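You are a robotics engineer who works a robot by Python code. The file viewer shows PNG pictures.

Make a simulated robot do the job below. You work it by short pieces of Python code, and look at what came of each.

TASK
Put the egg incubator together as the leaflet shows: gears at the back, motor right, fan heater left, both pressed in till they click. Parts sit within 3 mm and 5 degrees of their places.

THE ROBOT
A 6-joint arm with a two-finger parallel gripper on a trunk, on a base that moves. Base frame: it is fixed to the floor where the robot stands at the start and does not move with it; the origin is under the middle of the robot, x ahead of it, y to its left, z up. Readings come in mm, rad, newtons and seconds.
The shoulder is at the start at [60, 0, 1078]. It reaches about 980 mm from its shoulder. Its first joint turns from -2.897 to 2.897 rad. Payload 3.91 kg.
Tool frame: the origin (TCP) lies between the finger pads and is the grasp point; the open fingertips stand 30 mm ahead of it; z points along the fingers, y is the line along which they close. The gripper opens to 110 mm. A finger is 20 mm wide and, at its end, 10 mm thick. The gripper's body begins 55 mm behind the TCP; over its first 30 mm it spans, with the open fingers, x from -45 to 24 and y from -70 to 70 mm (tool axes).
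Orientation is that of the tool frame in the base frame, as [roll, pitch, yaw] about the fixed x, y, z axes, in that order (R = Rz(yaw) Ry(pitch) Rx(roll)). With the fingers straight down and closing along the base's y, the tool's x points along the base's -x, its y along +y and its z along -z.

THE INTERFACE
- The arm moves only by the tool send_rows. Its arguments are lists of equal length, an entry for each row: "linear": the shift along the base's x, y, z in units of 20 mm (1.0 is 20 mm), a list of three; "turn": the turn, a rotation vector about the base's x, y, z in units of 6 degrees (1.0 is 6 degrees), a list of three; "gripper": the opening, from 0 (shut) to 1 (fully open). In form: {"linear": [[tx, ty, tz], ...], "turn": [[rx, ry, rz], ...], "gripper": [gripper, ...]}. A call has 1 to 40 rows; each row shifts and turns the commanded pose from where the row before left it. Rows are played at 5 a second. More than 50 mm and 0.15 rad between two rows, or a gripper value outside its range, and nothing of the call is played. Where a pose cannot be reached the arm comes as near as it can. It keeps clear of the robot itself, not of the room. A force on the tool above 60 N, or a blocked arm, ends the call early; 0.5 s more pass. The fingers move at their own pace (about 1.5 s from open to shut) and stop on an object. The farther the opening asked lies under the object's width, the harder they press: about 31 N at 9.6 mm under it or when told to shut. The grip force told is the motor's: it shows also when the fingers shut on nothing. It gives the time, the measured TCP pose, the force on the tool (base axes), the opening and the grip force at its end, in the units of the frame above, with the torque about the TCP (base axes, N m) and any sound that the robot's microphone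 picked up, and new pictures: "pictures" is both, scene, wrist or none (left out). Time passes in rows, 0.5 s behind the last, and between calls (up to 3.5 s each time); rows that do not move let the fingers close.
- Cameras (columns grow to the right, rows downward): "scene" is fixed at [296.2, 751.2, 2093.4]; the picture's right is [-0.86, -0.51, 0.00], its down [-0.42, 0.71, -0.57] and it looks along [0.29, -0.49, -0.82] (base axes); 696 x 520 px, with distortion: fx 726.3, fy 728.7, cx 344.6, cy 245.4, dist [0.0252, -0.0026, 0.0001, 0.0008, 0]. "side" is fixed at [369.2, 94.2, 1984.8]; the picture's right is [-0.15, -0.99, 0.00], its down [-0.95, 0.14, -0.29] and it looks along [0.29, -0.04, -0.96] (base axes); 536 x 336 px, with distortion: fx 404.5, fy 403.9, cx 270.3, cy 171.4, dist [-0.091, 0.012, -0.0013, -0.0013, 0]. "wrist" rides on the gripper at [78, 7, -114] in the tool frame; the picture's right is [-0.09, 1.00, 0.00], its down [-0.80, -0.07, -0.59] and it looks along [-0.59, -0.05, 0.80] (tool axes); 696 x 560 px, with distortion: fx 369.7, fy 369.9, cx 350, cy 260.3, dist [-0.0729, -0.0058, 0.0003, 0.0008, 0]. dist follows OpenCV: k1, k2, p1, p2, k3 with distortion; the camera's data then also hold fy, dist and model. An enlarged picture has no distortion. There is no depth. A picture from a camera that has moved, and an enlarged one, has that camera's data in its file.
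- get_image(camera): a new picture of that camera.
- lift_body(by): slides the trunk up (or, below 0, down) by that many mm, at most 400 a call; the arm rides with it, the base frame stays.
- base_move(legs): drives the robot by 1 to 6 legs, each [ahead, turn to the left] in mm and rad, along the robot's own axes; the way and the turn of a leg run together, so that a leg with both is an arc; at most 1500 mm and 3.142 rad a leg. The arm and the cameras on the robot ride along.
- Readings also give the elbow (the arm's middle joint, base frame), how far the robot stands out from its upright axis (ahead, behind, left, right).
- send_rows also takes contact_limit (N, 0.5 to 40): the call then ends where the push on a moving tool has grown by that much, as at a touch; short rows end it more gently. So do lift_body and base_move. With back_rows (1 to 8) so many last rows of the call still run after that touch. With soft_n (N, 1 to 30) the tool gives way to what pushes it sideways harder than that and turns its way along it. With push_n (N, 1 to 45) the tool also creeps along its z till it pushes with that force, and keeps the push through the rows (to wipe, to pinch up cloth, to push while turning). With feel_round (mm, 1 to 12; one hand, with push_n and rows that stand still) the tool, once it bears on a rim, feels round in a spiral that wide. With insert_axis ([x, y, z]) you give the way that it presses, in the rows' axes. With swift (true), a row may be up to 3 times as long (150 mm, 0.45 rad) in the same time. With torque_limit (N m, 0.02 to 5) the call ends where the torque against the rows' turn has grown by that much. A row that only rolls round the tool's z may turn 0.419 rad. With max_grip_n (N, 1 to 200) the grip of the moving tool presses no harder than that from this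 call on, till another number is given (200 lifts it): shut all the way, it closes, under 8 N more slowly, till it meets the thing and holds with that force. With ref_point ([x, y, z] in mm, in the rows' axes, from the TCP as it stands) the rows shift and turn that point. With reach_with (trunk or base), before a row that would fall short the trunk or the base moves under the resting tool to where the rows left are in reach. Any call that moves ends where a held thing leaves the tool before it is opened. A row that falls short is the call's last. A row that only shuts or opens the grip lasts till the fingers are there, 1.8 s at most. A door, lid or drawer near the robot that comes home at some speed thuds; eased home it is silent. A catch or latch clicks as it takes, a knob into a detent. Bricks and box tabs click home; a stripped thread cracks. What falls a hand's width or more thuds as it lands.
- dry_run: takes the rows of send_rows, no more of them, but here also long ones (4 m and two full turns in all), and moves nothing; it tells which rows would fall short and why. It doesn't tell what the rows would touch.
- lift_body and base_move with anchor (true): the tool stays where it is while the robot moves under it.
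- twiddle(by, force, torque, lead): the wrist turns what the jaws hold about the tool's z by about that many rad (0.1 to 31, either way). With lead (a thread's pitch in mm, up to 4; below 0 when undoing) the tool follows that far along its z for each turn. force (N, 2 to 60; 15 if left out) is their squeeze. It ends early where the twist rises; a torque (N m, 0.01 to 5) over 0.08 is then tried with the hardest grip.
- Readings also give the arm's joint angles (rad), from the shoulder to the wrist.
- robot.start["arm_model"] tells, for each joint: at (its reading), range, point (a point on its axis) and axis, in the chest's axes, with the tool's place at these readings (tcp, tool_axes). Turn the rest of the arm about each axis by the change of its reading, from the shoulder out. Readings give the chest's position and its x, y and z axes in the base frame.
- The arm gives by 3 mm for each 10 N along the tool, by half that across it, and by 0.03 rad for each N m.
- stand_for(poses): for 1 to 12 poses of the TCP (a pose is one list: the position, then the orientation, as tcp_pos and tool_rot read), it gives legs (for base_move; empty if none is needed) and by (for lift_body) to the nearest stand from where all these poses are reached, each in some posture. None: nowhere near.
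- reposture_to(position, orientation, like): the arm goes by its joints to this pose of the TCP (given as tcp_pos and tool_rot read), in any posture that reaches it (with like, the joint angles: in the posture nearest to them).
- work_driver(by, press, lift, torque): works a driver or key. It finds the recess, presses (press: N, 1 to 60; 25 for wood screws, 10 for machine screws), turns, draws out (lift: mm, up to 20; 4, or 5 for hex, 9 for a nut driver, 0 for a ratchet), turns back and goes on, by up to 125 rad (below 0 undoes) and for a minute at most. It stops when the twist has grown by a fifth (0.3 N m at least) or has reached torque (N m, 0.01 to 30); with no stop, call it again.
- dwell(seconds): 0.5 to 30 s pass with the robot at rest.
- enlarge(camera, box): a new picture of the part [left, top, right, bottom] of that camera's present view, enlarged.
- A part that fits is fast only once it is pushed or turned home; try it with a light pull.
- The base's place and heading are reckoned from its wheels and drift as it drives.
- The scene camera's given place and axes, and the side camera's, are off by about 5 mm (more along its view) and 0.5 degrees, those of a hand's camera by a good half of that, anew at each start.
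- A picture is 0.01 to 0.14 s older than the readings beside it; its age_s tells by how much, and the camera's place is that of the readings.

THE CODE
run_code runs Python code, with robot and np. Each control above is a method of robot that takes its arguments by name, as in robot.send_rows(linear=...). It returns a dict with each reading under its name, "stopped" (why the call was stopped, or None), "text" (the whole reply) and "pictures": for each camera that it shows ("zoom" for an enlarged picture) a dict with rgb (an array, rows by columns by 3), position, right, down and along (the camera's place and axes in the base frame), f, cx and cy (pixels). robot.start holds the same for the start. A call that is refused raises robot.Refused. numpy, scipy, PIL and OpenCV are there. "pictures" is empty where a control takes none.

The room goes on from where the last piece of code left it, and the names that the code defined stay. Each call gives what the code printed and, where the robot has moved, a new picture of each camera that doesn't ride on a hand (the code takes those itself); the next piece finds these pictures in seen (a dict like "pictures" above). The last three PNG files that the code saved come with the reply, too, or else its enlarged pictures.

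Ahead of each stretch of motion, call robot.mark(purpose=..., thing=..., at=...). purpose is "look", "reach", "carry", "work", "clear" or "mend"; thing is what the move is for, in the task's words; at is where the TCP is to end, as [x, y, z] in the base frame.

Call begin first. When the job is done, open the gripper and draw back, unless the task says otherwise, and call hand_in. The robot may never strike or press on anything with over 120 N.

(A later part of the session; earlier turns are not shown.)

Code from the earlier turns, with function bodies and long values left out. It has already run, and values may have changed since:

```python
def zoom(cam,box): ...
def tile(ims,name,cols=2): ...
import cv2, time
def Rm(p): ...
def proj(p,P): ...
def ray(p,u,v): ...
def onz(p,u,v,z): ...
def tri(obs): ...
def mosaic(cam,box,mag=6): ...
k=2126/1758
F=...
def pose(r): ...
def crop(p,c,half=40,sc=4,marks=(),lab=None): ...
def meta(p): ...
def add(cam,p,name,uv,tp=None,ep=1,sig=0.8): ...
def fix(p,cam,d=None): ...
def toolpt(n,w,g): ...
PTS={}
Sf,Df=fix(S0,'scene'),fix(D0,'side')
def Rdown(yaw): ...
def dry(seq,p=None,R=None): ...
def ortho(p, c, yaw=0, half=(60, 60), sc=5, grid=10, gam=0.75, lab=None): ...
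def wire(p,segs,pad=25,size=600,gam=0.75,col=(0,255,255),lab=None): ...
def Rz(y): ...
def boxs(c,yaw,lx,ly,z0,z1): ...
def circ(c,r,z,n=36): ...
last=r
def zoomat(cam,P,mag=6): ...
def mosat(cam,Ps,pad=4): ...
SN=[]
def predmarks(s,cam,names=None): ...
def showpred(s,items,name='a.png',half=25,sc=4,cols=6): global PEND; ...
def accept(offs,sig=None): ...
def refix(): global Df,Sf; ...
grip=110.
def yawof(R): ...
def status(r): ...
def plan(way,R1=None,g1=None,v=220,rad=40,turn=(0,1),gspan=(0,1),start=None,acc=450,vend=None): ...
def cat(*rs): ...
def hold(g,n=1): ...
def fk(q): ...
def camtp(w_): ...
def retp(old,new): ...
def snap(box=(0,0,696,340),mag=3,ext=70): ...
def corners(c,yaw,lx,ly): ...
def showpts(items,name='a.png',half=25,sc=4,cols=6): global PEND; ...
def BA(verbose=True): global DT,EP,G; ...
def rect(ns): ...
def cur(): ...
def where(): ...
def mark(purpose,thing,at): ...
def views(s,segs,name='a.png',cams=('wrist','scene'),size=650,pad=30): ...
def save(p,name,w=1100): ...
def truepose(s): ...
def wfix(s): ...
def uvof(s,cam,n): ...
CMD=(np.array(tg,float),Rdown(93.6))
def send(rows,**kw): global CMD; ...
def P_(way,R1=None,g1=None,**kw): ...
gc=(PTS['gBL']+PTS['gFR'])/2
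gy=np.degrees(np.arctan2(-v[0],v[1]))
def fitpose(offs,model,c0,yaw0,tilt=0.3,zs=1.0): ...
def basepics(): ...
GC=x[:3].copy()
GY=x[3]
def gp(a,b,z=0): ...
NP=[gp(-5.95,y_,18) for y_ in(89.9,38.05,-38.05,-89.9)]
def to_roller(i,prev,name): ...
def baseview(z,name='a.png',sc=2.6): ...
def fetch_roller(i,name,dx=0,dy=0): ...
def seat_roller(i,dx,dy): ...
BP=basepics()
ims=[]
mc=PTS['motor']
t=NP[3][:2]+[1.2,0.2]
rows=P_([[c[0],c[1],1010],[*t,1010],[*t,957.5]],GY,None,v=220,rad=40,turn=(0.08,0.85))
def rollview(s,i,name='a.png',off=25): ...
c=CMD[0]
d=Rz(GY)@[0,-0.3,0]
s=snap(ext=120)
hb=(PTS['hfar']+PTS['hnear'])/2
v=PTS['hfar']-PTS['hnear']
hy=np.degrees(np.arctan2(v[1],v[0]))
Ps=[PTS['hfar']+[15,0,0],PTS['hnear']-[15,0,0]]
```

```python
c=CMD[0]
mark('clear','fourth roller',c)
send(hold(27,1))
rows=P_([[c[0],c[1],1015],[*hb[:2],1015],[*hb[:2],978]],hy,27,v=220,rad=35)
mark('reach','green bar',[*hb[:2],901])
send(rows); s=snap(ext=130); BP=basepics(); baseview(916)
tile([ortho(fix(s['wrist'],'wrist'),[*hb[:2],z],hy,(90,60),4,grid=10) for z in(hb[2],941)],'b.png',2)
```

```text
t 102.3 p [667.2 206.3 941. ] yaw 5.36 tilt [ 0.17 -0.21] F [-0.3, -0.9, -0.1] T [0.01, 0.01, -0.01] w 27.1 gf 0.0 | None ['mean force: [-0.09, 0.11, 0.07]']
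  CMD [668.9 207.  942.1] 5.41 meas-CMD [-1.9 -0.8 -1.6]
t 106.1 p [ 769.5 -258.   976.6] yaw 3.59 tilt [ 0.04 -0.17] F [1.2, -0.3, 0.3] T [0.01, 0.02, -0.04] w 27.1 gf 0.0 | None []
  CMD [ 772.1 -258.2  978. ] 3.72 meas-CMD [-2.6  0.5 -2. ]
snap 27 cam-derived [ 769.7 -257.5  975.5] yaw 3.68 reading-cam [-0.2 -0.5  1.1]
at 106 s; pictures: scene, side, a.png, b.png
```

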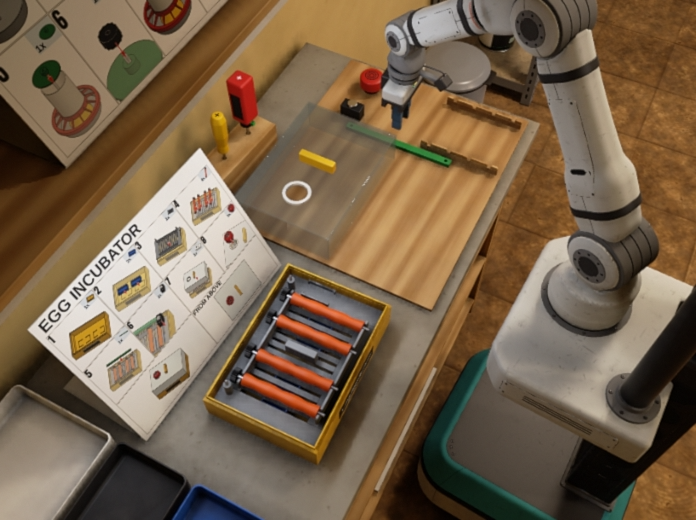

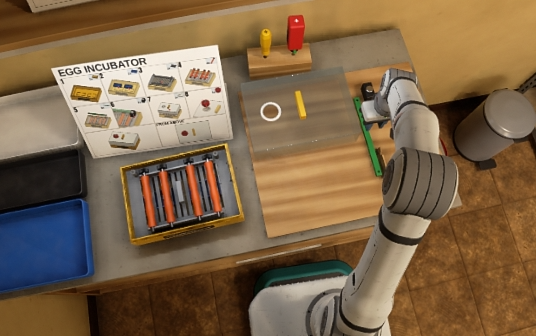

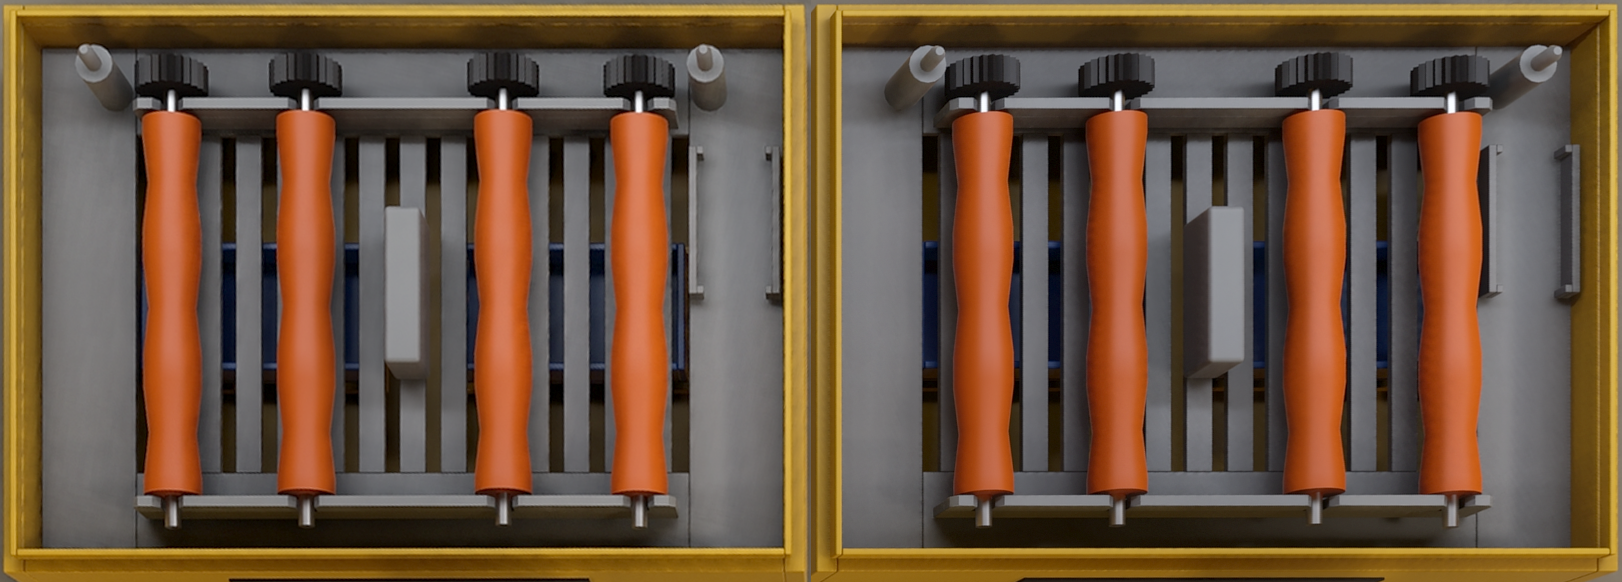

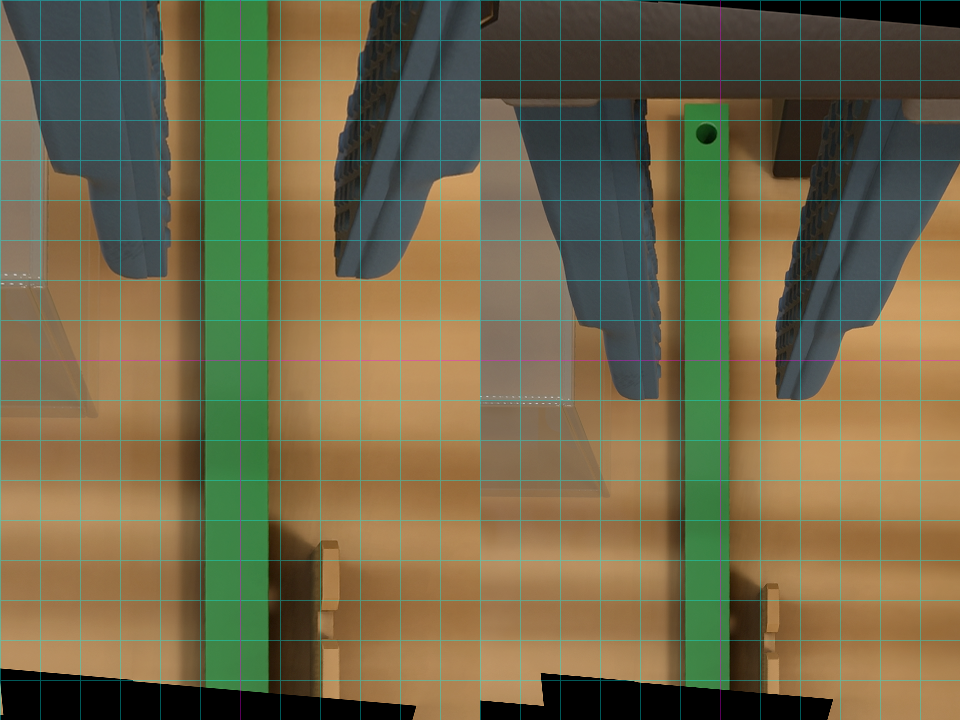

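```python
CMD=(CMD[0]+[-2.0,0.2,-1.6],CMD[1])
send(cat(P_([[hb[0],hb[1]+0.2,901.3]],hy,27,v=110),hold(0,2)))
assert 13<last['gripper_width']<18 and not last['stopped']
sg=snap(ext=130)
c=CMD[0]; BT=gp(82.2,0,45.3); print(BT)
rows=P_([[c[0],c[1],1020],[*BT[:2],1020],[*BT[:2],BT[2]+6+32.5]],GY+90,None,v=200,rad=35,turn=(0.15,0.85))
print(robot.dry_run(**rows)['text'])
mark('carry','green bar',[*BT[:2],964])
send(rows); s=snap(ext=140)
zb=s['tp'][0][2]-22
for n,y_ in(('bhL',116),('bhR',-116)): PTS[n]=np.array([*gp(82.2,y_)[:2],zb])
PTS['ghp']=gp(82.2,115.9,45.3);PTS['ghq']=gp(82.2,-115.9,45.3)
showpts([(s,c,n) for n in['bhL','bhR'] for c in('scene','side')]+[(BP,c,n) for n in['ghp','ghq'] for c in('scene','side')],half=30,sc=5,cols=4)
```

```text
t 108.6 p [ 772.9 -258.8  901.3] yaw 3.59 tilt [ 0.04 -0.17] F [-0.3, -0.1, 0.5] T [0.0, 0.04, -0.02] w 14.8 gf 31.0 | None ['mean force: [-0.09, 0.12, -0.31]']
  CMD [ 772.1 -258.   901.3] 3.72 meas-CMD [ 0.  -0.3  1.1]
snap 28 cam-derived [ 771.5 -258.   903.6] yaw 3.64 reading-cam [ 1.4 -0.8 -2.3]
[746.96571974 304.84519146 944.88266382]
every row is in reach
t 113.4 p [748.6 305.  983.8] yaw 95.49 tilt [ 0.3  -0.12] F [0.8, -0.5, -0.5] T [-0.02, -0.01, 0.02] w 14.8 gf 30.9 | None []
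  CMD [747.  304.8 983.4] 95.41 meas-CMD [1.4 0.1 0.3]
snap 29 cam-derived [748.1 304.9 983.5] yaw 95.53 reading-cam [0.5 0.1 0.3]
at 113 s; pictures: scene, side, a.png
```

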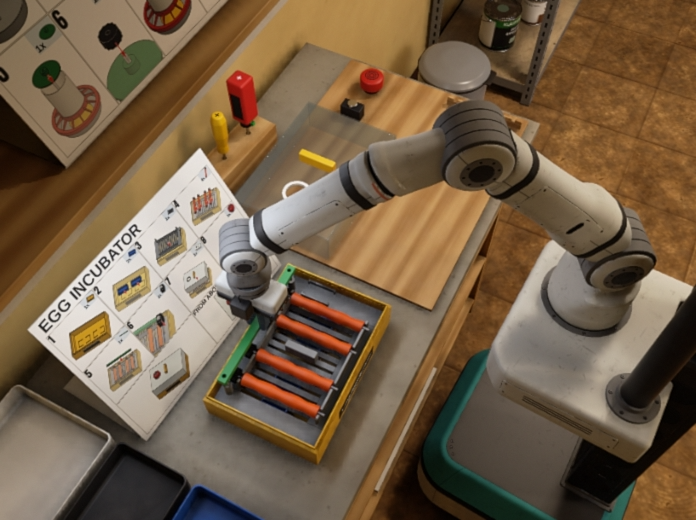

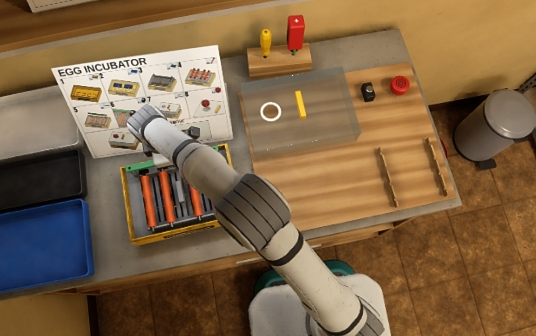

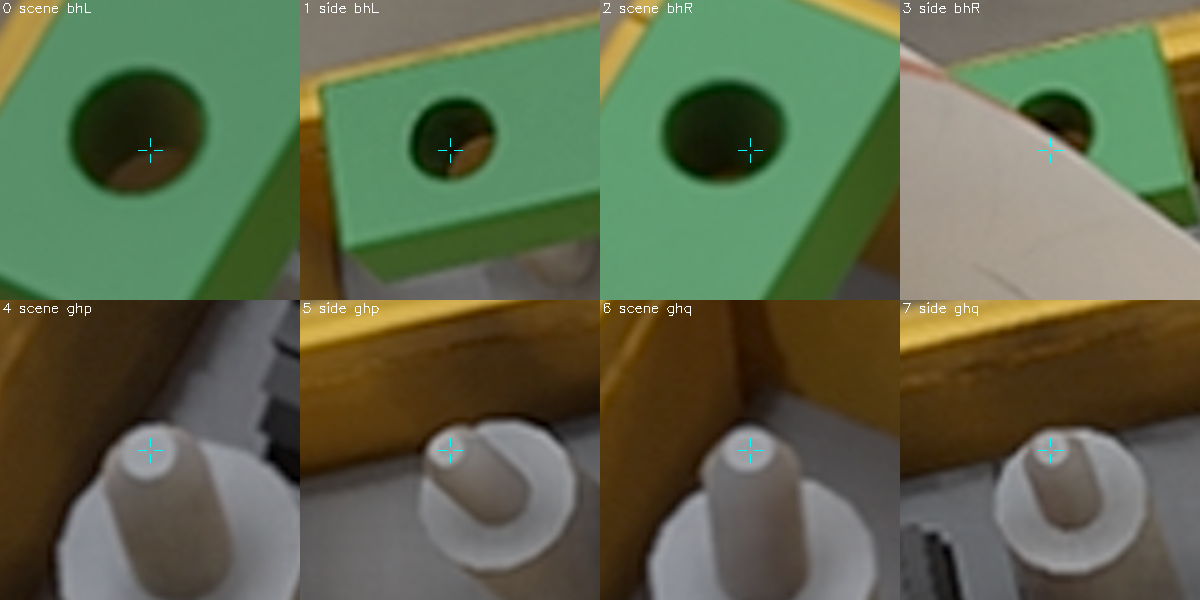

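```python
xb=fitpose({0:(-12,-18),1:(3,-12),2:(-26,-19),3:(3,-20)},{'bhL':(0,116.05,0),'bhR':(0,-116.05,0)},[*BT[:2],zb],GY,tilt=0.4)
xp=fitpose({4:(-2,3),5:(-4,-1),6:(-1,0),7:(0,-3)},{'ghp':(0,115.9,0),'ghq':(0,-115.9,0)},BT,GY,tilt=0.05,zs=0.3)
print(xp[:4]-xb[:4])
tile([ortho(fix(s['wrist'],'wrist'),[*BT[:2],z],GY,(35,105),6,grid=10,lab='z %.0f'%z) for z in(zb,GC[2]+23.5)],'b.png',1)
```

```text
fit [7.4858e+02 3.0440e+02 9.6136e+02 5.5900e+00 6.0000e-02 1.0000e-02] res [-0.   0.2 -0.3 -0.   0.3  0.1  0.3 -0.5  0.1  0.  -0.1]
fit [747.03 305.02 944.89   5.43  -0.    -0.  ] res [ 0.2  0.   0.1 -0.4  0.1  0.1 -0.2 -0.1 -0.  -0.   0. ]
[ -1.54618479   0.61884309 -16.4713547   -0.16274189]
at 113 s; pictures: b.png
```

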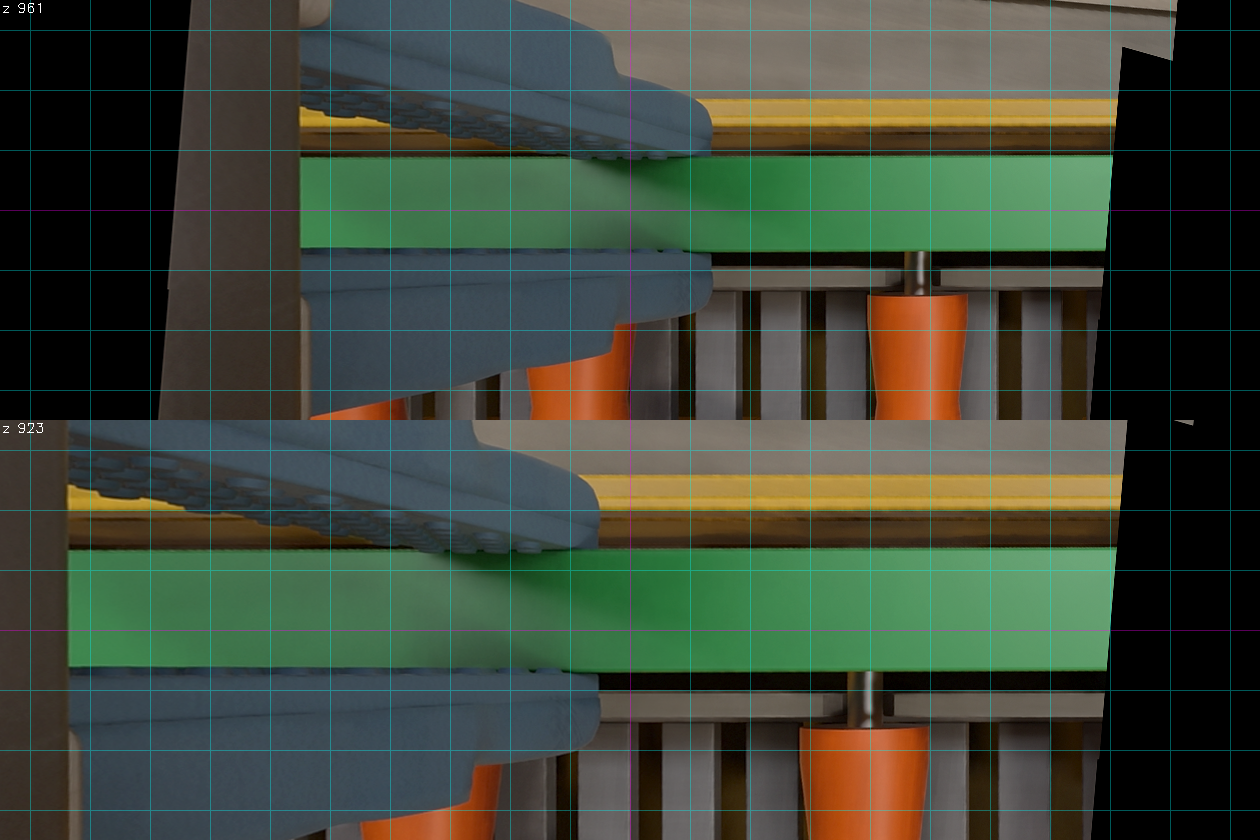

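```python
c=CMD[0]; d=np.array([-1.5,0.55,0])
send(P_([c+d+[0,0,-3],c+d+[0,0,-23]],yawof(CMD[1])-0.15,None,v=20,rad=3,turn=(0,0.2)),contact_limit=5)
s=snap(ext=140)
zb=(s['tp'][0][2]+s['rd'][0][2])/2-22.2
for n,y_ in(('bhL',116),('bhR',-116)): PTS[n]=np.array([*gp(82.2,y_)[:2],zb])
showpts([(s,c,n) for n in['bhL','bhR'] for c in('scene','side')],half=50,sc=3,cols=4)
```

```text
t 115.6 p [746.6 306.7 964.6] yaw 95.49 tilt [ 0.29 -0.01] F [0.3, 0.0, 1.7] T [0.21, 0.03, 0.02] w 14.8 gf 30.7 | stopped in row 7: the force on the tool changed by as much as was asked; the commanded pose now lies on the row's line, as far along as the tool got ["stopped in row 7: the force on the tool changed by as much as was asked; the commanded pose now lies on the row's line, as far along as the tool got"]
  CMD [745.5 305.4 964.3] 95.26 meas-CMD [ 0.5  0.5 -0. ]
snap 30 cam-derived [745.3 305.1 964. ] yaw 95.56 reading-cam [1.3 1.6 0.6]
at 116 s; pictures: scene, side, a.png
```

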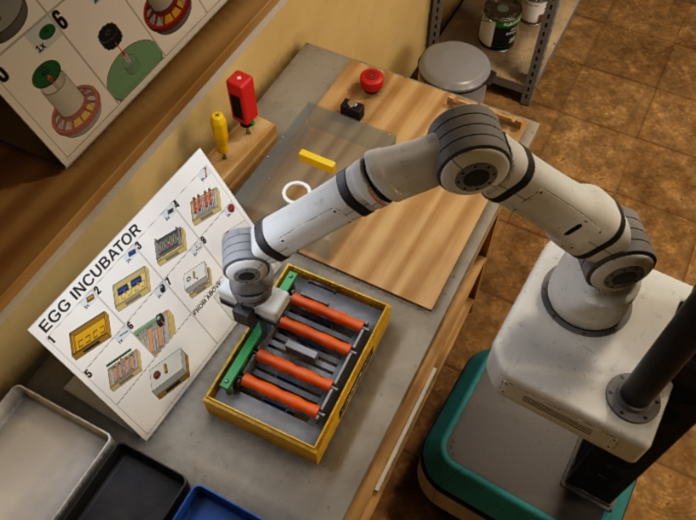

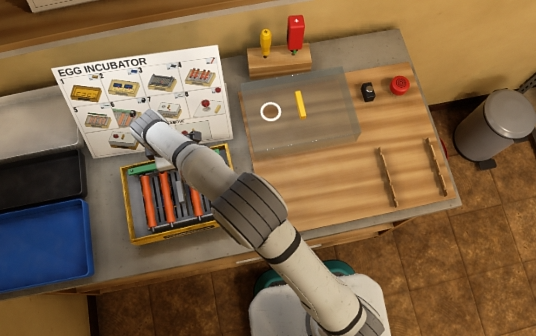

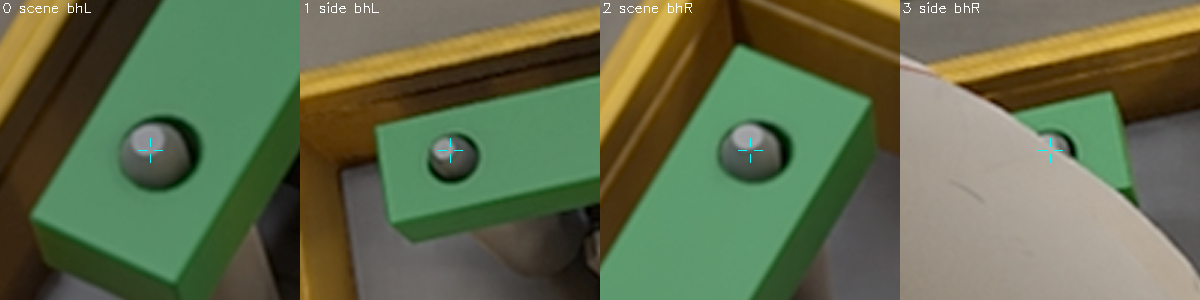

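```python
c=CMD[0]
mark('clear','green bar',c)
send(hold(26,1))
rows=P_([[c[0],c[1],1035],[790,60,1035],[*mc[:2],1030],[*mc[:2],955]],93.7,62,v=220,rad=45,gspan=(0.1,0.6))
print(robot.dry_run(**rows)['text'])
mark('reach','motor',[*mc[:2],912.5])
send(rows); s=snap(ext=100); BP=basepics(); baseview(941.5)
tile([ortho(fix(s[c],c),[*mc[:2],902.5],3.7,(45,45),6,grid=10,gam=0.55) for c in('wrist','scene')],'b.png',2)
```

```text
t 116.3 p [746.7 306.7 964.3] yaw 95.49 tilt [ 0.29 -0.01] F [-0.6, 0.1, 0.9] T [0.04, 0.0, 0.02] w 25.7 gf 0.0 | None ['mean force: [0.04, -0.1, 0.28]']
  CMD [745.5 305.4 964.3] 95.26 meas-CMD [ 0.6  0.5 -0.4]
every row is in reach
t 120.8 p [ 908.2 -286.7  955.1] yaw 93.88 tilt [ 0.18 -0.08] F [0.2, 0.6, 0.3] T [0.02, 0.0, -0.02] w 61.9 gf 0.1 | None []
  CMD [ 907.7 -287.4  955. ] 93.70 meas-CMD [0.8 0.9 0.5]
snap 31 cam-derived [ 908.8 -286.2  955.8] yaw 93.76 reading-cam [-0.6 -0.5 -0.7]
at 121 s; pictures: scene, side, a.png, b.png
```

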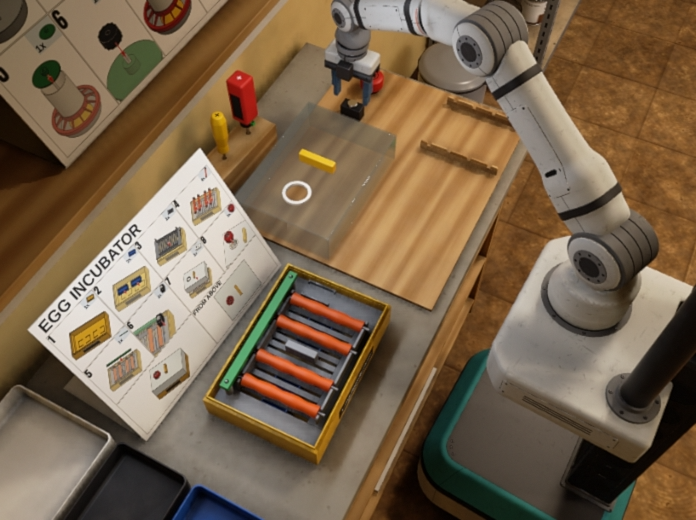

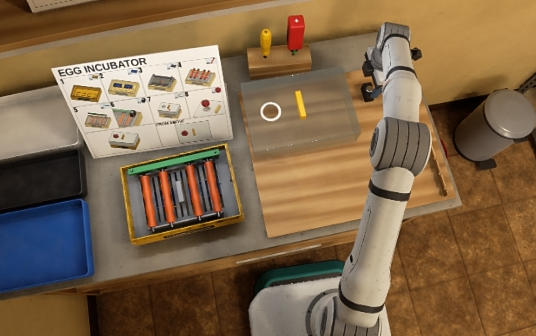

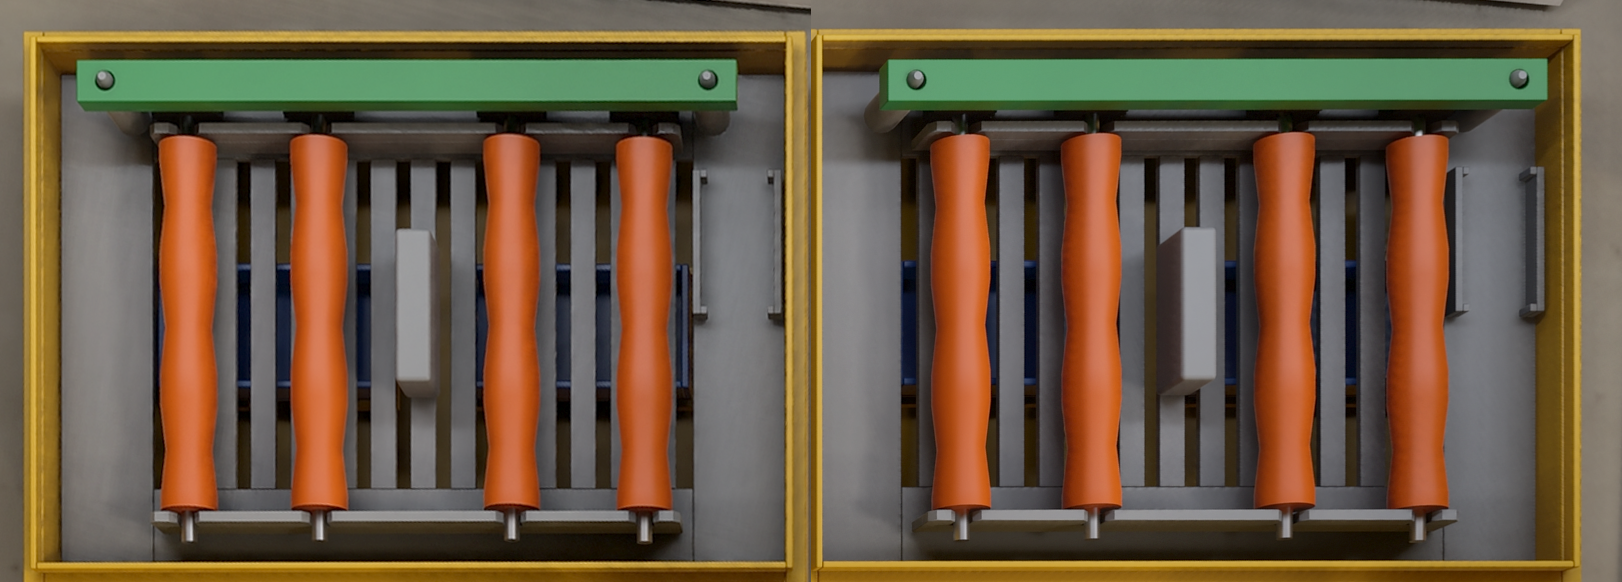

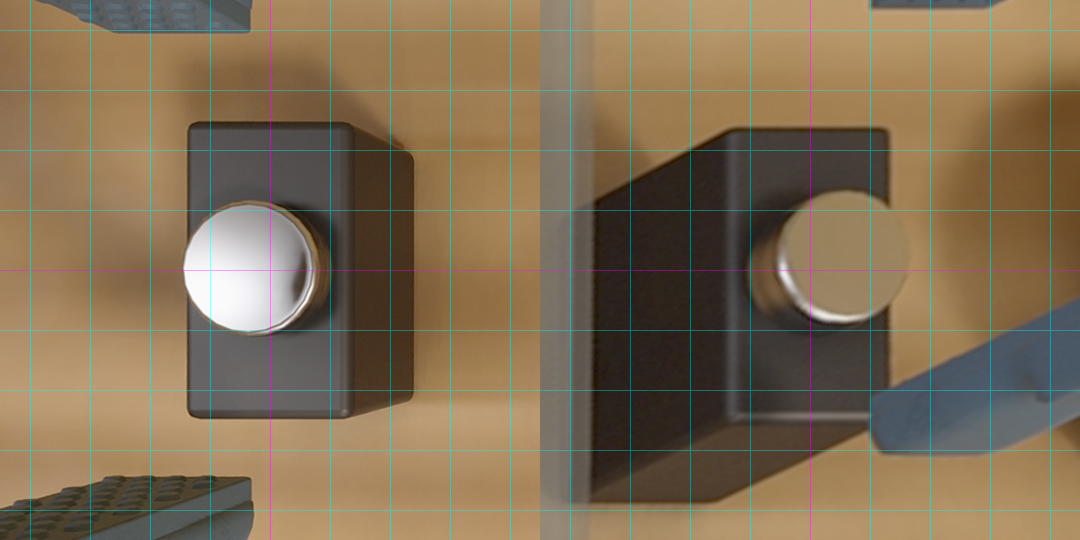

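```python
c=CMD[0]
send(cat(P_([[c[0]-1.1,c[1]-1.1,912.3]],93.6,None,v=90),hold(0,2)))
assert 45<last['gripper_width']<51 and not last['stopped']
sg=snap(ext=100)
c=CMD[0]; MT=gp(29.6,-126.1); print(MT)
t=MT[:2]-[0.7,0.4]
rows=P_([[c[0],c[1],1035],[*t,1035],[*t,962]],GY+90,None,v=200,rad=40,turn=(0.15,0.85))
mark('carry','motor',[*t,944])
send(rows); s=snap(ext=100)
def motorview(s,name='a.png'):
    z=(s['tp'][0][2]+s['rd'][0][2])/2-10
    tile([ortho(fix(s[c],c),[*MT[:2],zz],GY,(42,38),6,grid=10,gam=0.55,lab='%s %.0f'%(c,zz)) for c in('wrist','scene') for zz in(z,z-34,GC[2]+10)],name,3)
motorview(s)
```

```text
t 122.8 p [ 906.6 -288.7  911.7] yaw 93.88 tilt [ 0.18 -0.08] F [0.2, 0.0, 1.2] T [-0.03, -0.03, 0.02] w 49.3 gf 31.3 | None ['mean force: [-0.25, -0.12, 1.08]']
  CMD [ 906.6 -288.5  912.3] 93.60 meas-CMD [ 0.4 -0.5 -0.7]
snap 32 cam-derived [ 907.3 -289.3  911.5] yaw 93.72 reading-cam [-0.7  0.6  0.2]
[706.4808267  174.35019755 899.58266382]
t 127.3 p [707.4 174.1 962.2] yaw 95.20 tilt [ 0.29 -0.06] F [-0.2, -1.1, -1.0] T [0.0, 0.01, -0.01] w 49.3 gf 30.9 | None []
  CMD [705.8 174.  962. ] 95.41 meas-CMD [ 1.1 -0.4 -0. ]
snap 33 cam-derived [706.3 173.1 961.8] yaw 95.26 reading-cam [1.1 1.  0.4]
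at 127 s; pictures: scene, side, a.png
```

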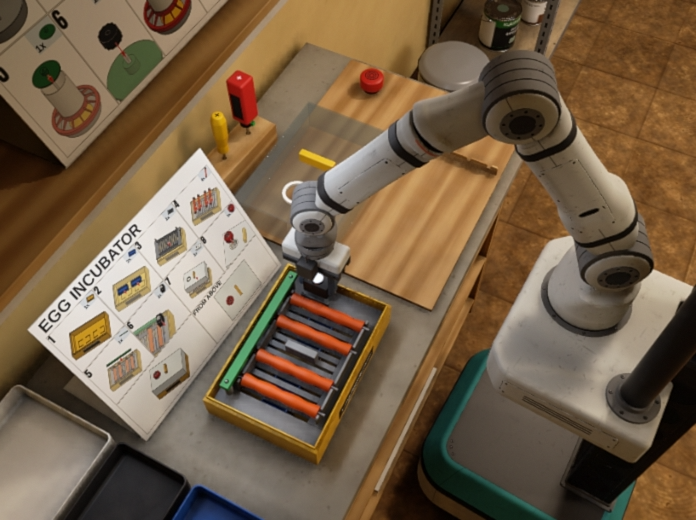

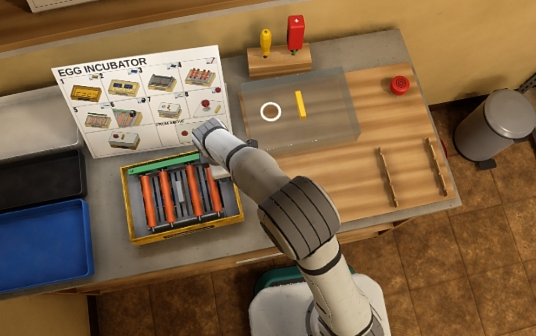

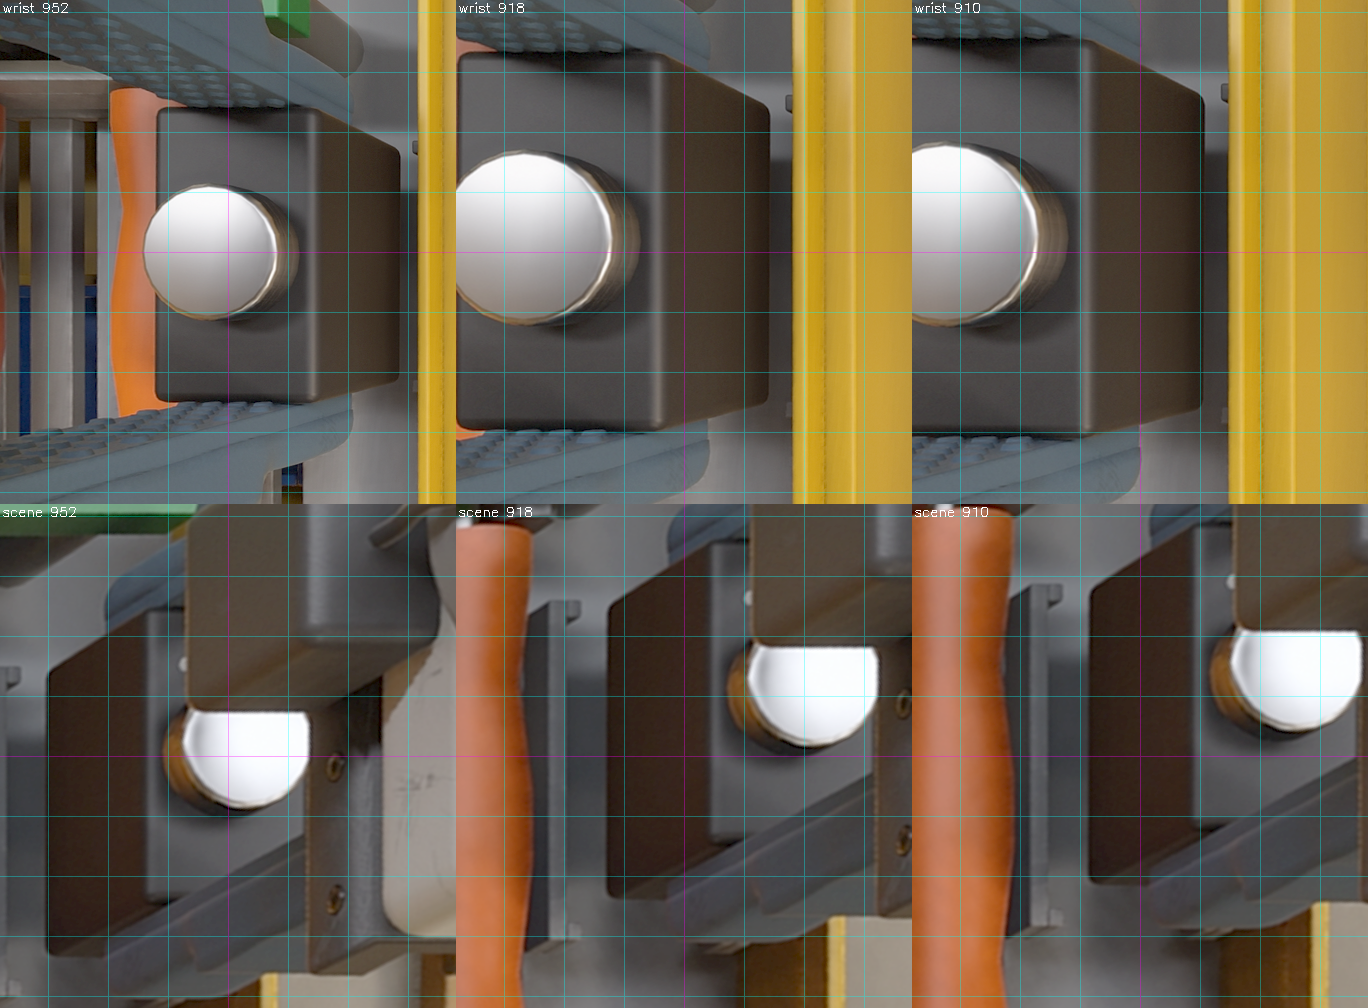

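```python
c=CMD[0]; d=np.array([0,0.3,0])
send(P_([c+d+[0,0,-20]],None,None,v=20),contact_limit=6)
s=snap(ext=100); motorview(s)
```

```text
t 129.0 p [707.2 175.6 942.3] yaw 95.20 tilt [ 0.3  -0.18] F [1.8, 0.3, 3.6] T [0.0, -0.01, -0.01] w 49.3 gf 31.0 | None ['heard: snap']
  CMD [705.8 174.3 942. ] 95.41 meas-CMD [0.9 0.9 0.4]
snap 34 cam-derived [706.1 174.6 942.4] yaw 95.32 reading-cam [ 1.1  1.  -0.1]
at 129 s; pictures: scene, side, a.png
```

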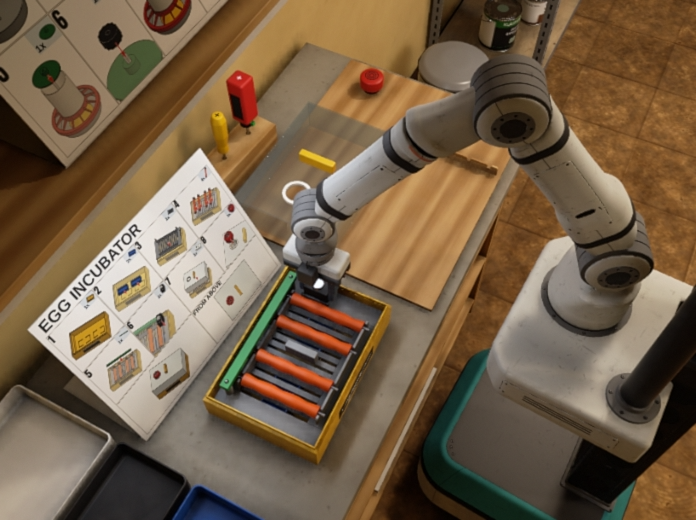

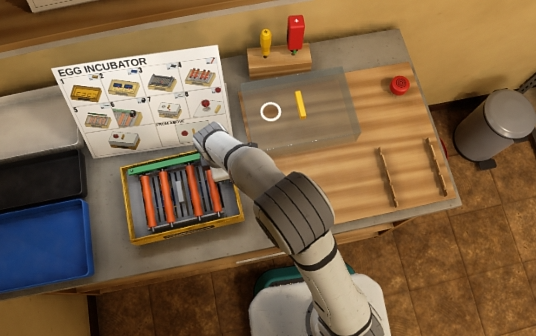

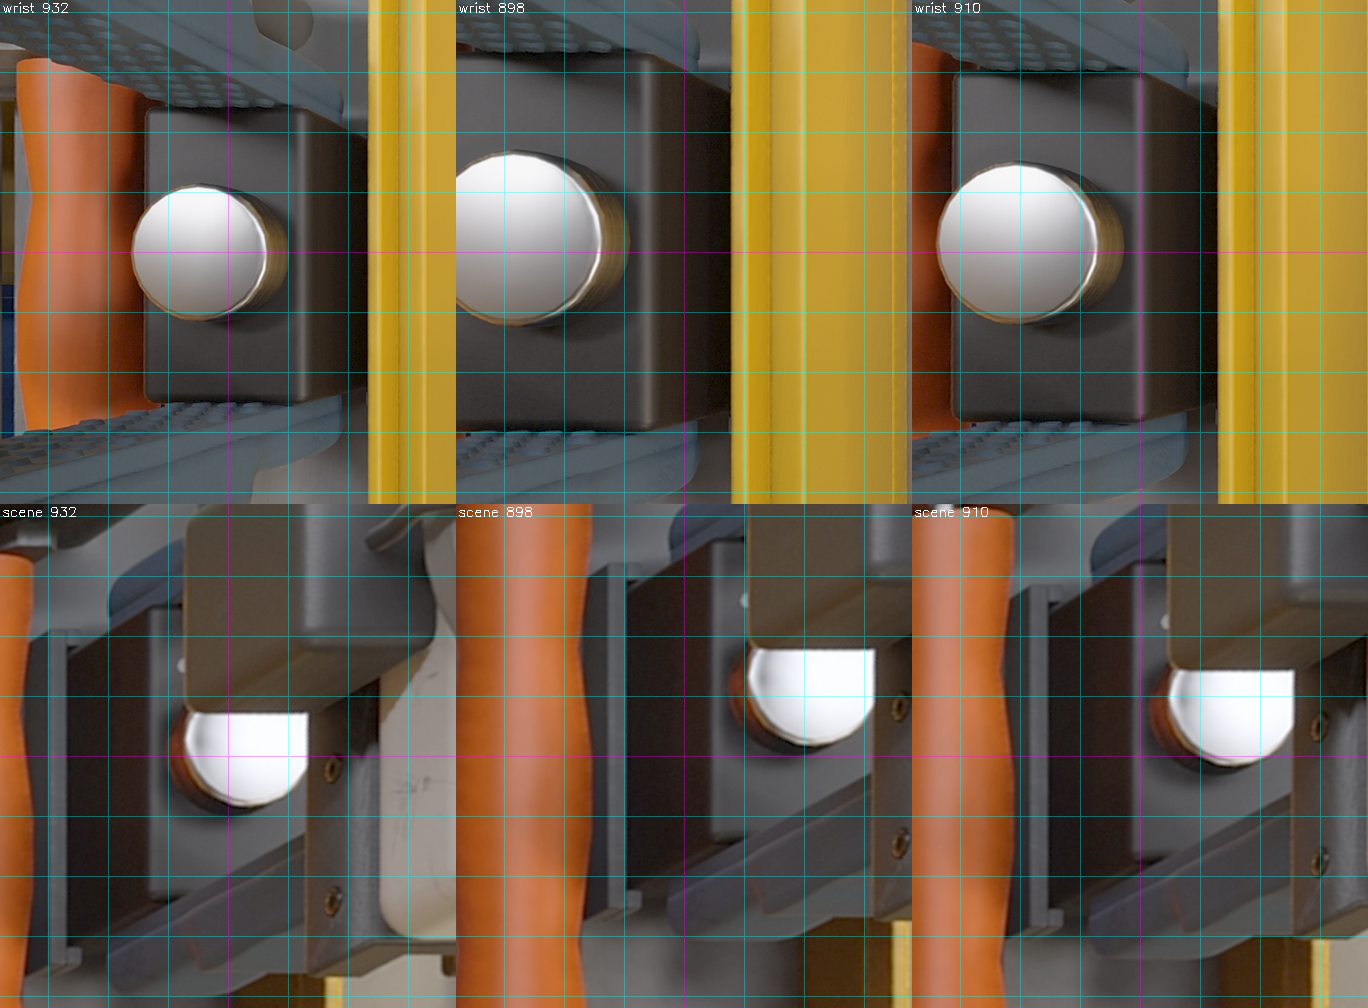

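```python
c=CMD[0]
mark('work','motor',c+[0,0,-2.5])
def zrows(dz,n): return dict(linear=[[0,0,dz/20/n]]*n,turn=[[0,0,0]]*n,gripper=[grip/110]*n)
send(cat(zrows(-2.5,2),hold(grip,2)))
send(cat(zrows(5.0,3),hold(grip,3)))
```

```text
t 129.9 p [707.2 175.6 942.3] yaw 95.20 tilt [ 0.3  -0.18] F [2.2, 0.2, 6.2] T [-0.01, 0.03, -0.01] w 49.3 gf 29.9 | None ['mean force: [1.48, 0.83, 7.83]']
  CMD [705.8 174.3 939.5] 95.41 meas-CMD [0.9 0.9 2.9]
t 131.2 p [707.2 175.7 942.5] yaw 95.20 tilt [ 0.19 -0.19] F [2.4, -1.1, -4.3] T [0.01, -0.11, 0.0] w 49.3 gf 31.2 | None ['mean force: [3.42, -1.17, -3.43]']
  CMD [705.8 174.3 944.5] 95.41 meas-CMD [ 0.9  1.  -1.9]
at 131 s; pictures: scene, side
```

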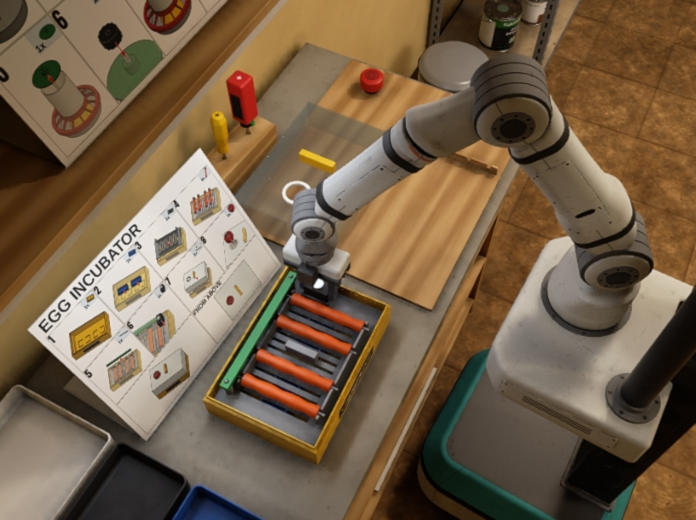

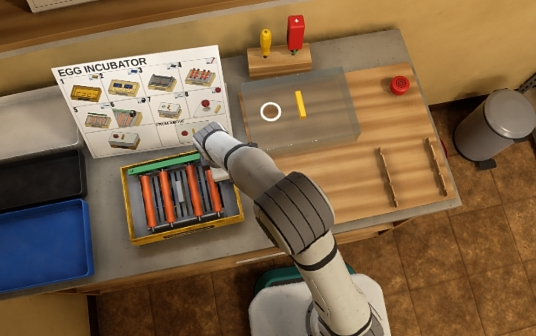

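```python
for n in['ring','lidFL','lidFR','lidBR']:
    d,s_=F[n];P,e=tri([(Df,*d),(Sf,s_[0]*k,s_[1]*k)]); PTS[n]=P; print(n,P.round(1),np.round(e[0],1))
lc=(PTS['lidFL']+PTS['lidBR'])/2; lc[2]=942; print(lc)
def enh(im): 
    g=im.astype(np.float32); b=cv2.GaussianBlur(g,(0,0),12); return np.clip(b+2.5*(g-b),0,255).astype(np.uint8)
tile([enh(ortho(p,lc,3.7,(125,170),4,grid=0)) for p in (Df,Sf)],'a.png',1)
```

```text
ring [854.   21.3 949.7] 0.1
lidFL [741.8  83.2 944.7] 0.2
lidFR [ 760.4 -223.3  939.2] 0.3
lidBR [ 975.5 -210.9  942.1] 0.2
[858.63676247 -63.83097391 942.        ]
at 131 s; pictures: a.png
```

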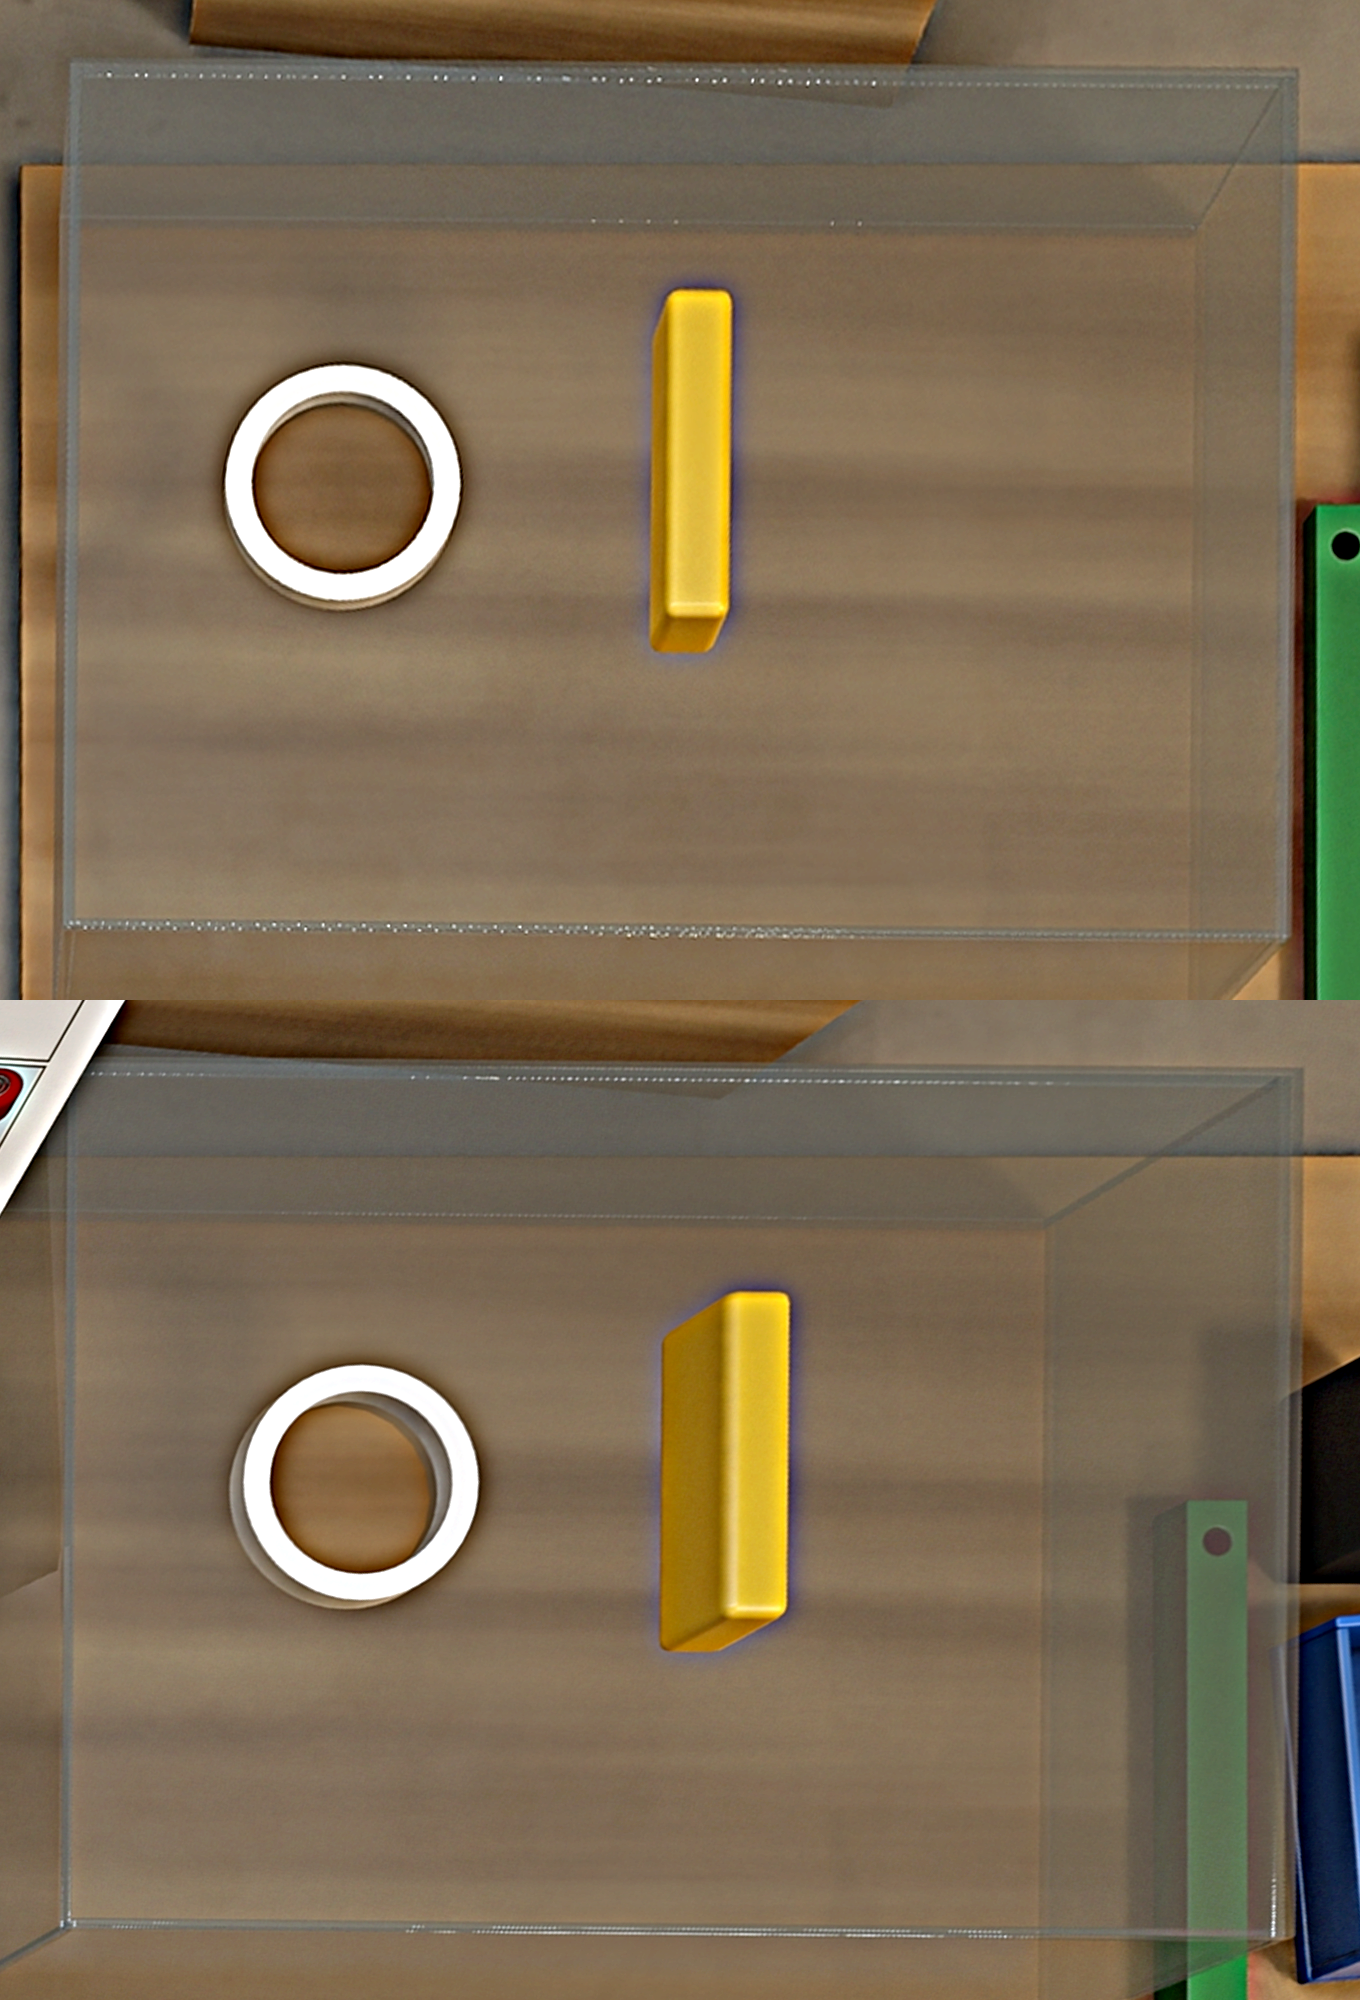

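```python
LC=onz(Df,*proj(Df,lc+Rz(3.7)@[0.05,-0.05,0]),943.5); LY=3.15; print(LC,Rz(LY).T@(PTS['ring']-LC))
mark('clear','motor',CMD[0])
send(cat(zrows(-1.5,1),hold(56,1)))
c=CMD[0]
rows=P_([[c[0],c[1],1040],[*LC[:2],1040],[*LC[:2],1012]],LY,36,v=200,rad=35,turn=(0.16,0.92),gspan=(0.25,0.7))
print(robot.dry_run(**rows)['text'])
mark('reach','lid',[*LC[:2],978.5])
send(rows); s=snap(ext=100); BP=basepics(); baseview(933)
views(s,boxs(LC,LY,80,16,943.5,968),'b.png',size=500)
```

```text
[857.98003442 -63.64798827 943.5       ] [ 0.70810974 85.00912581  6.20301939]
t 131.9 p [707.2 175.8 942.1] yaw 95.20 tilt [ 0.19 -0.19] F [0.5, -0.6, -0.1] T [-0.05, 0.0, 0.0] w 56.1 gf 0.1 | None []
  CMD [705.8 174.3 943. ] 95.41 meas-CMD [ 0.9  1.  -0.8]
every row is in reach
t 136.0 p [ 858.9  -62.5 1011.1] yaw 3.19 tilt [ 0.04 -0.06] F [0.4, -0.5, 0.6] T [-0.01, -0.03, 0.01] w 36.0 gf 0.1 | None []
  CMD [ 858.   -63.6 1012. ] 3.15 meas-CMD [ 0.6  1.3 -0.1]
snap 35 cam-derived [ 858.3  -62.1 1012.7] yaw 3.11 reading-cam [ 0.6 -0.4 -1.6]
at 136 s; pictures: scene, side, a.png, b.png
```

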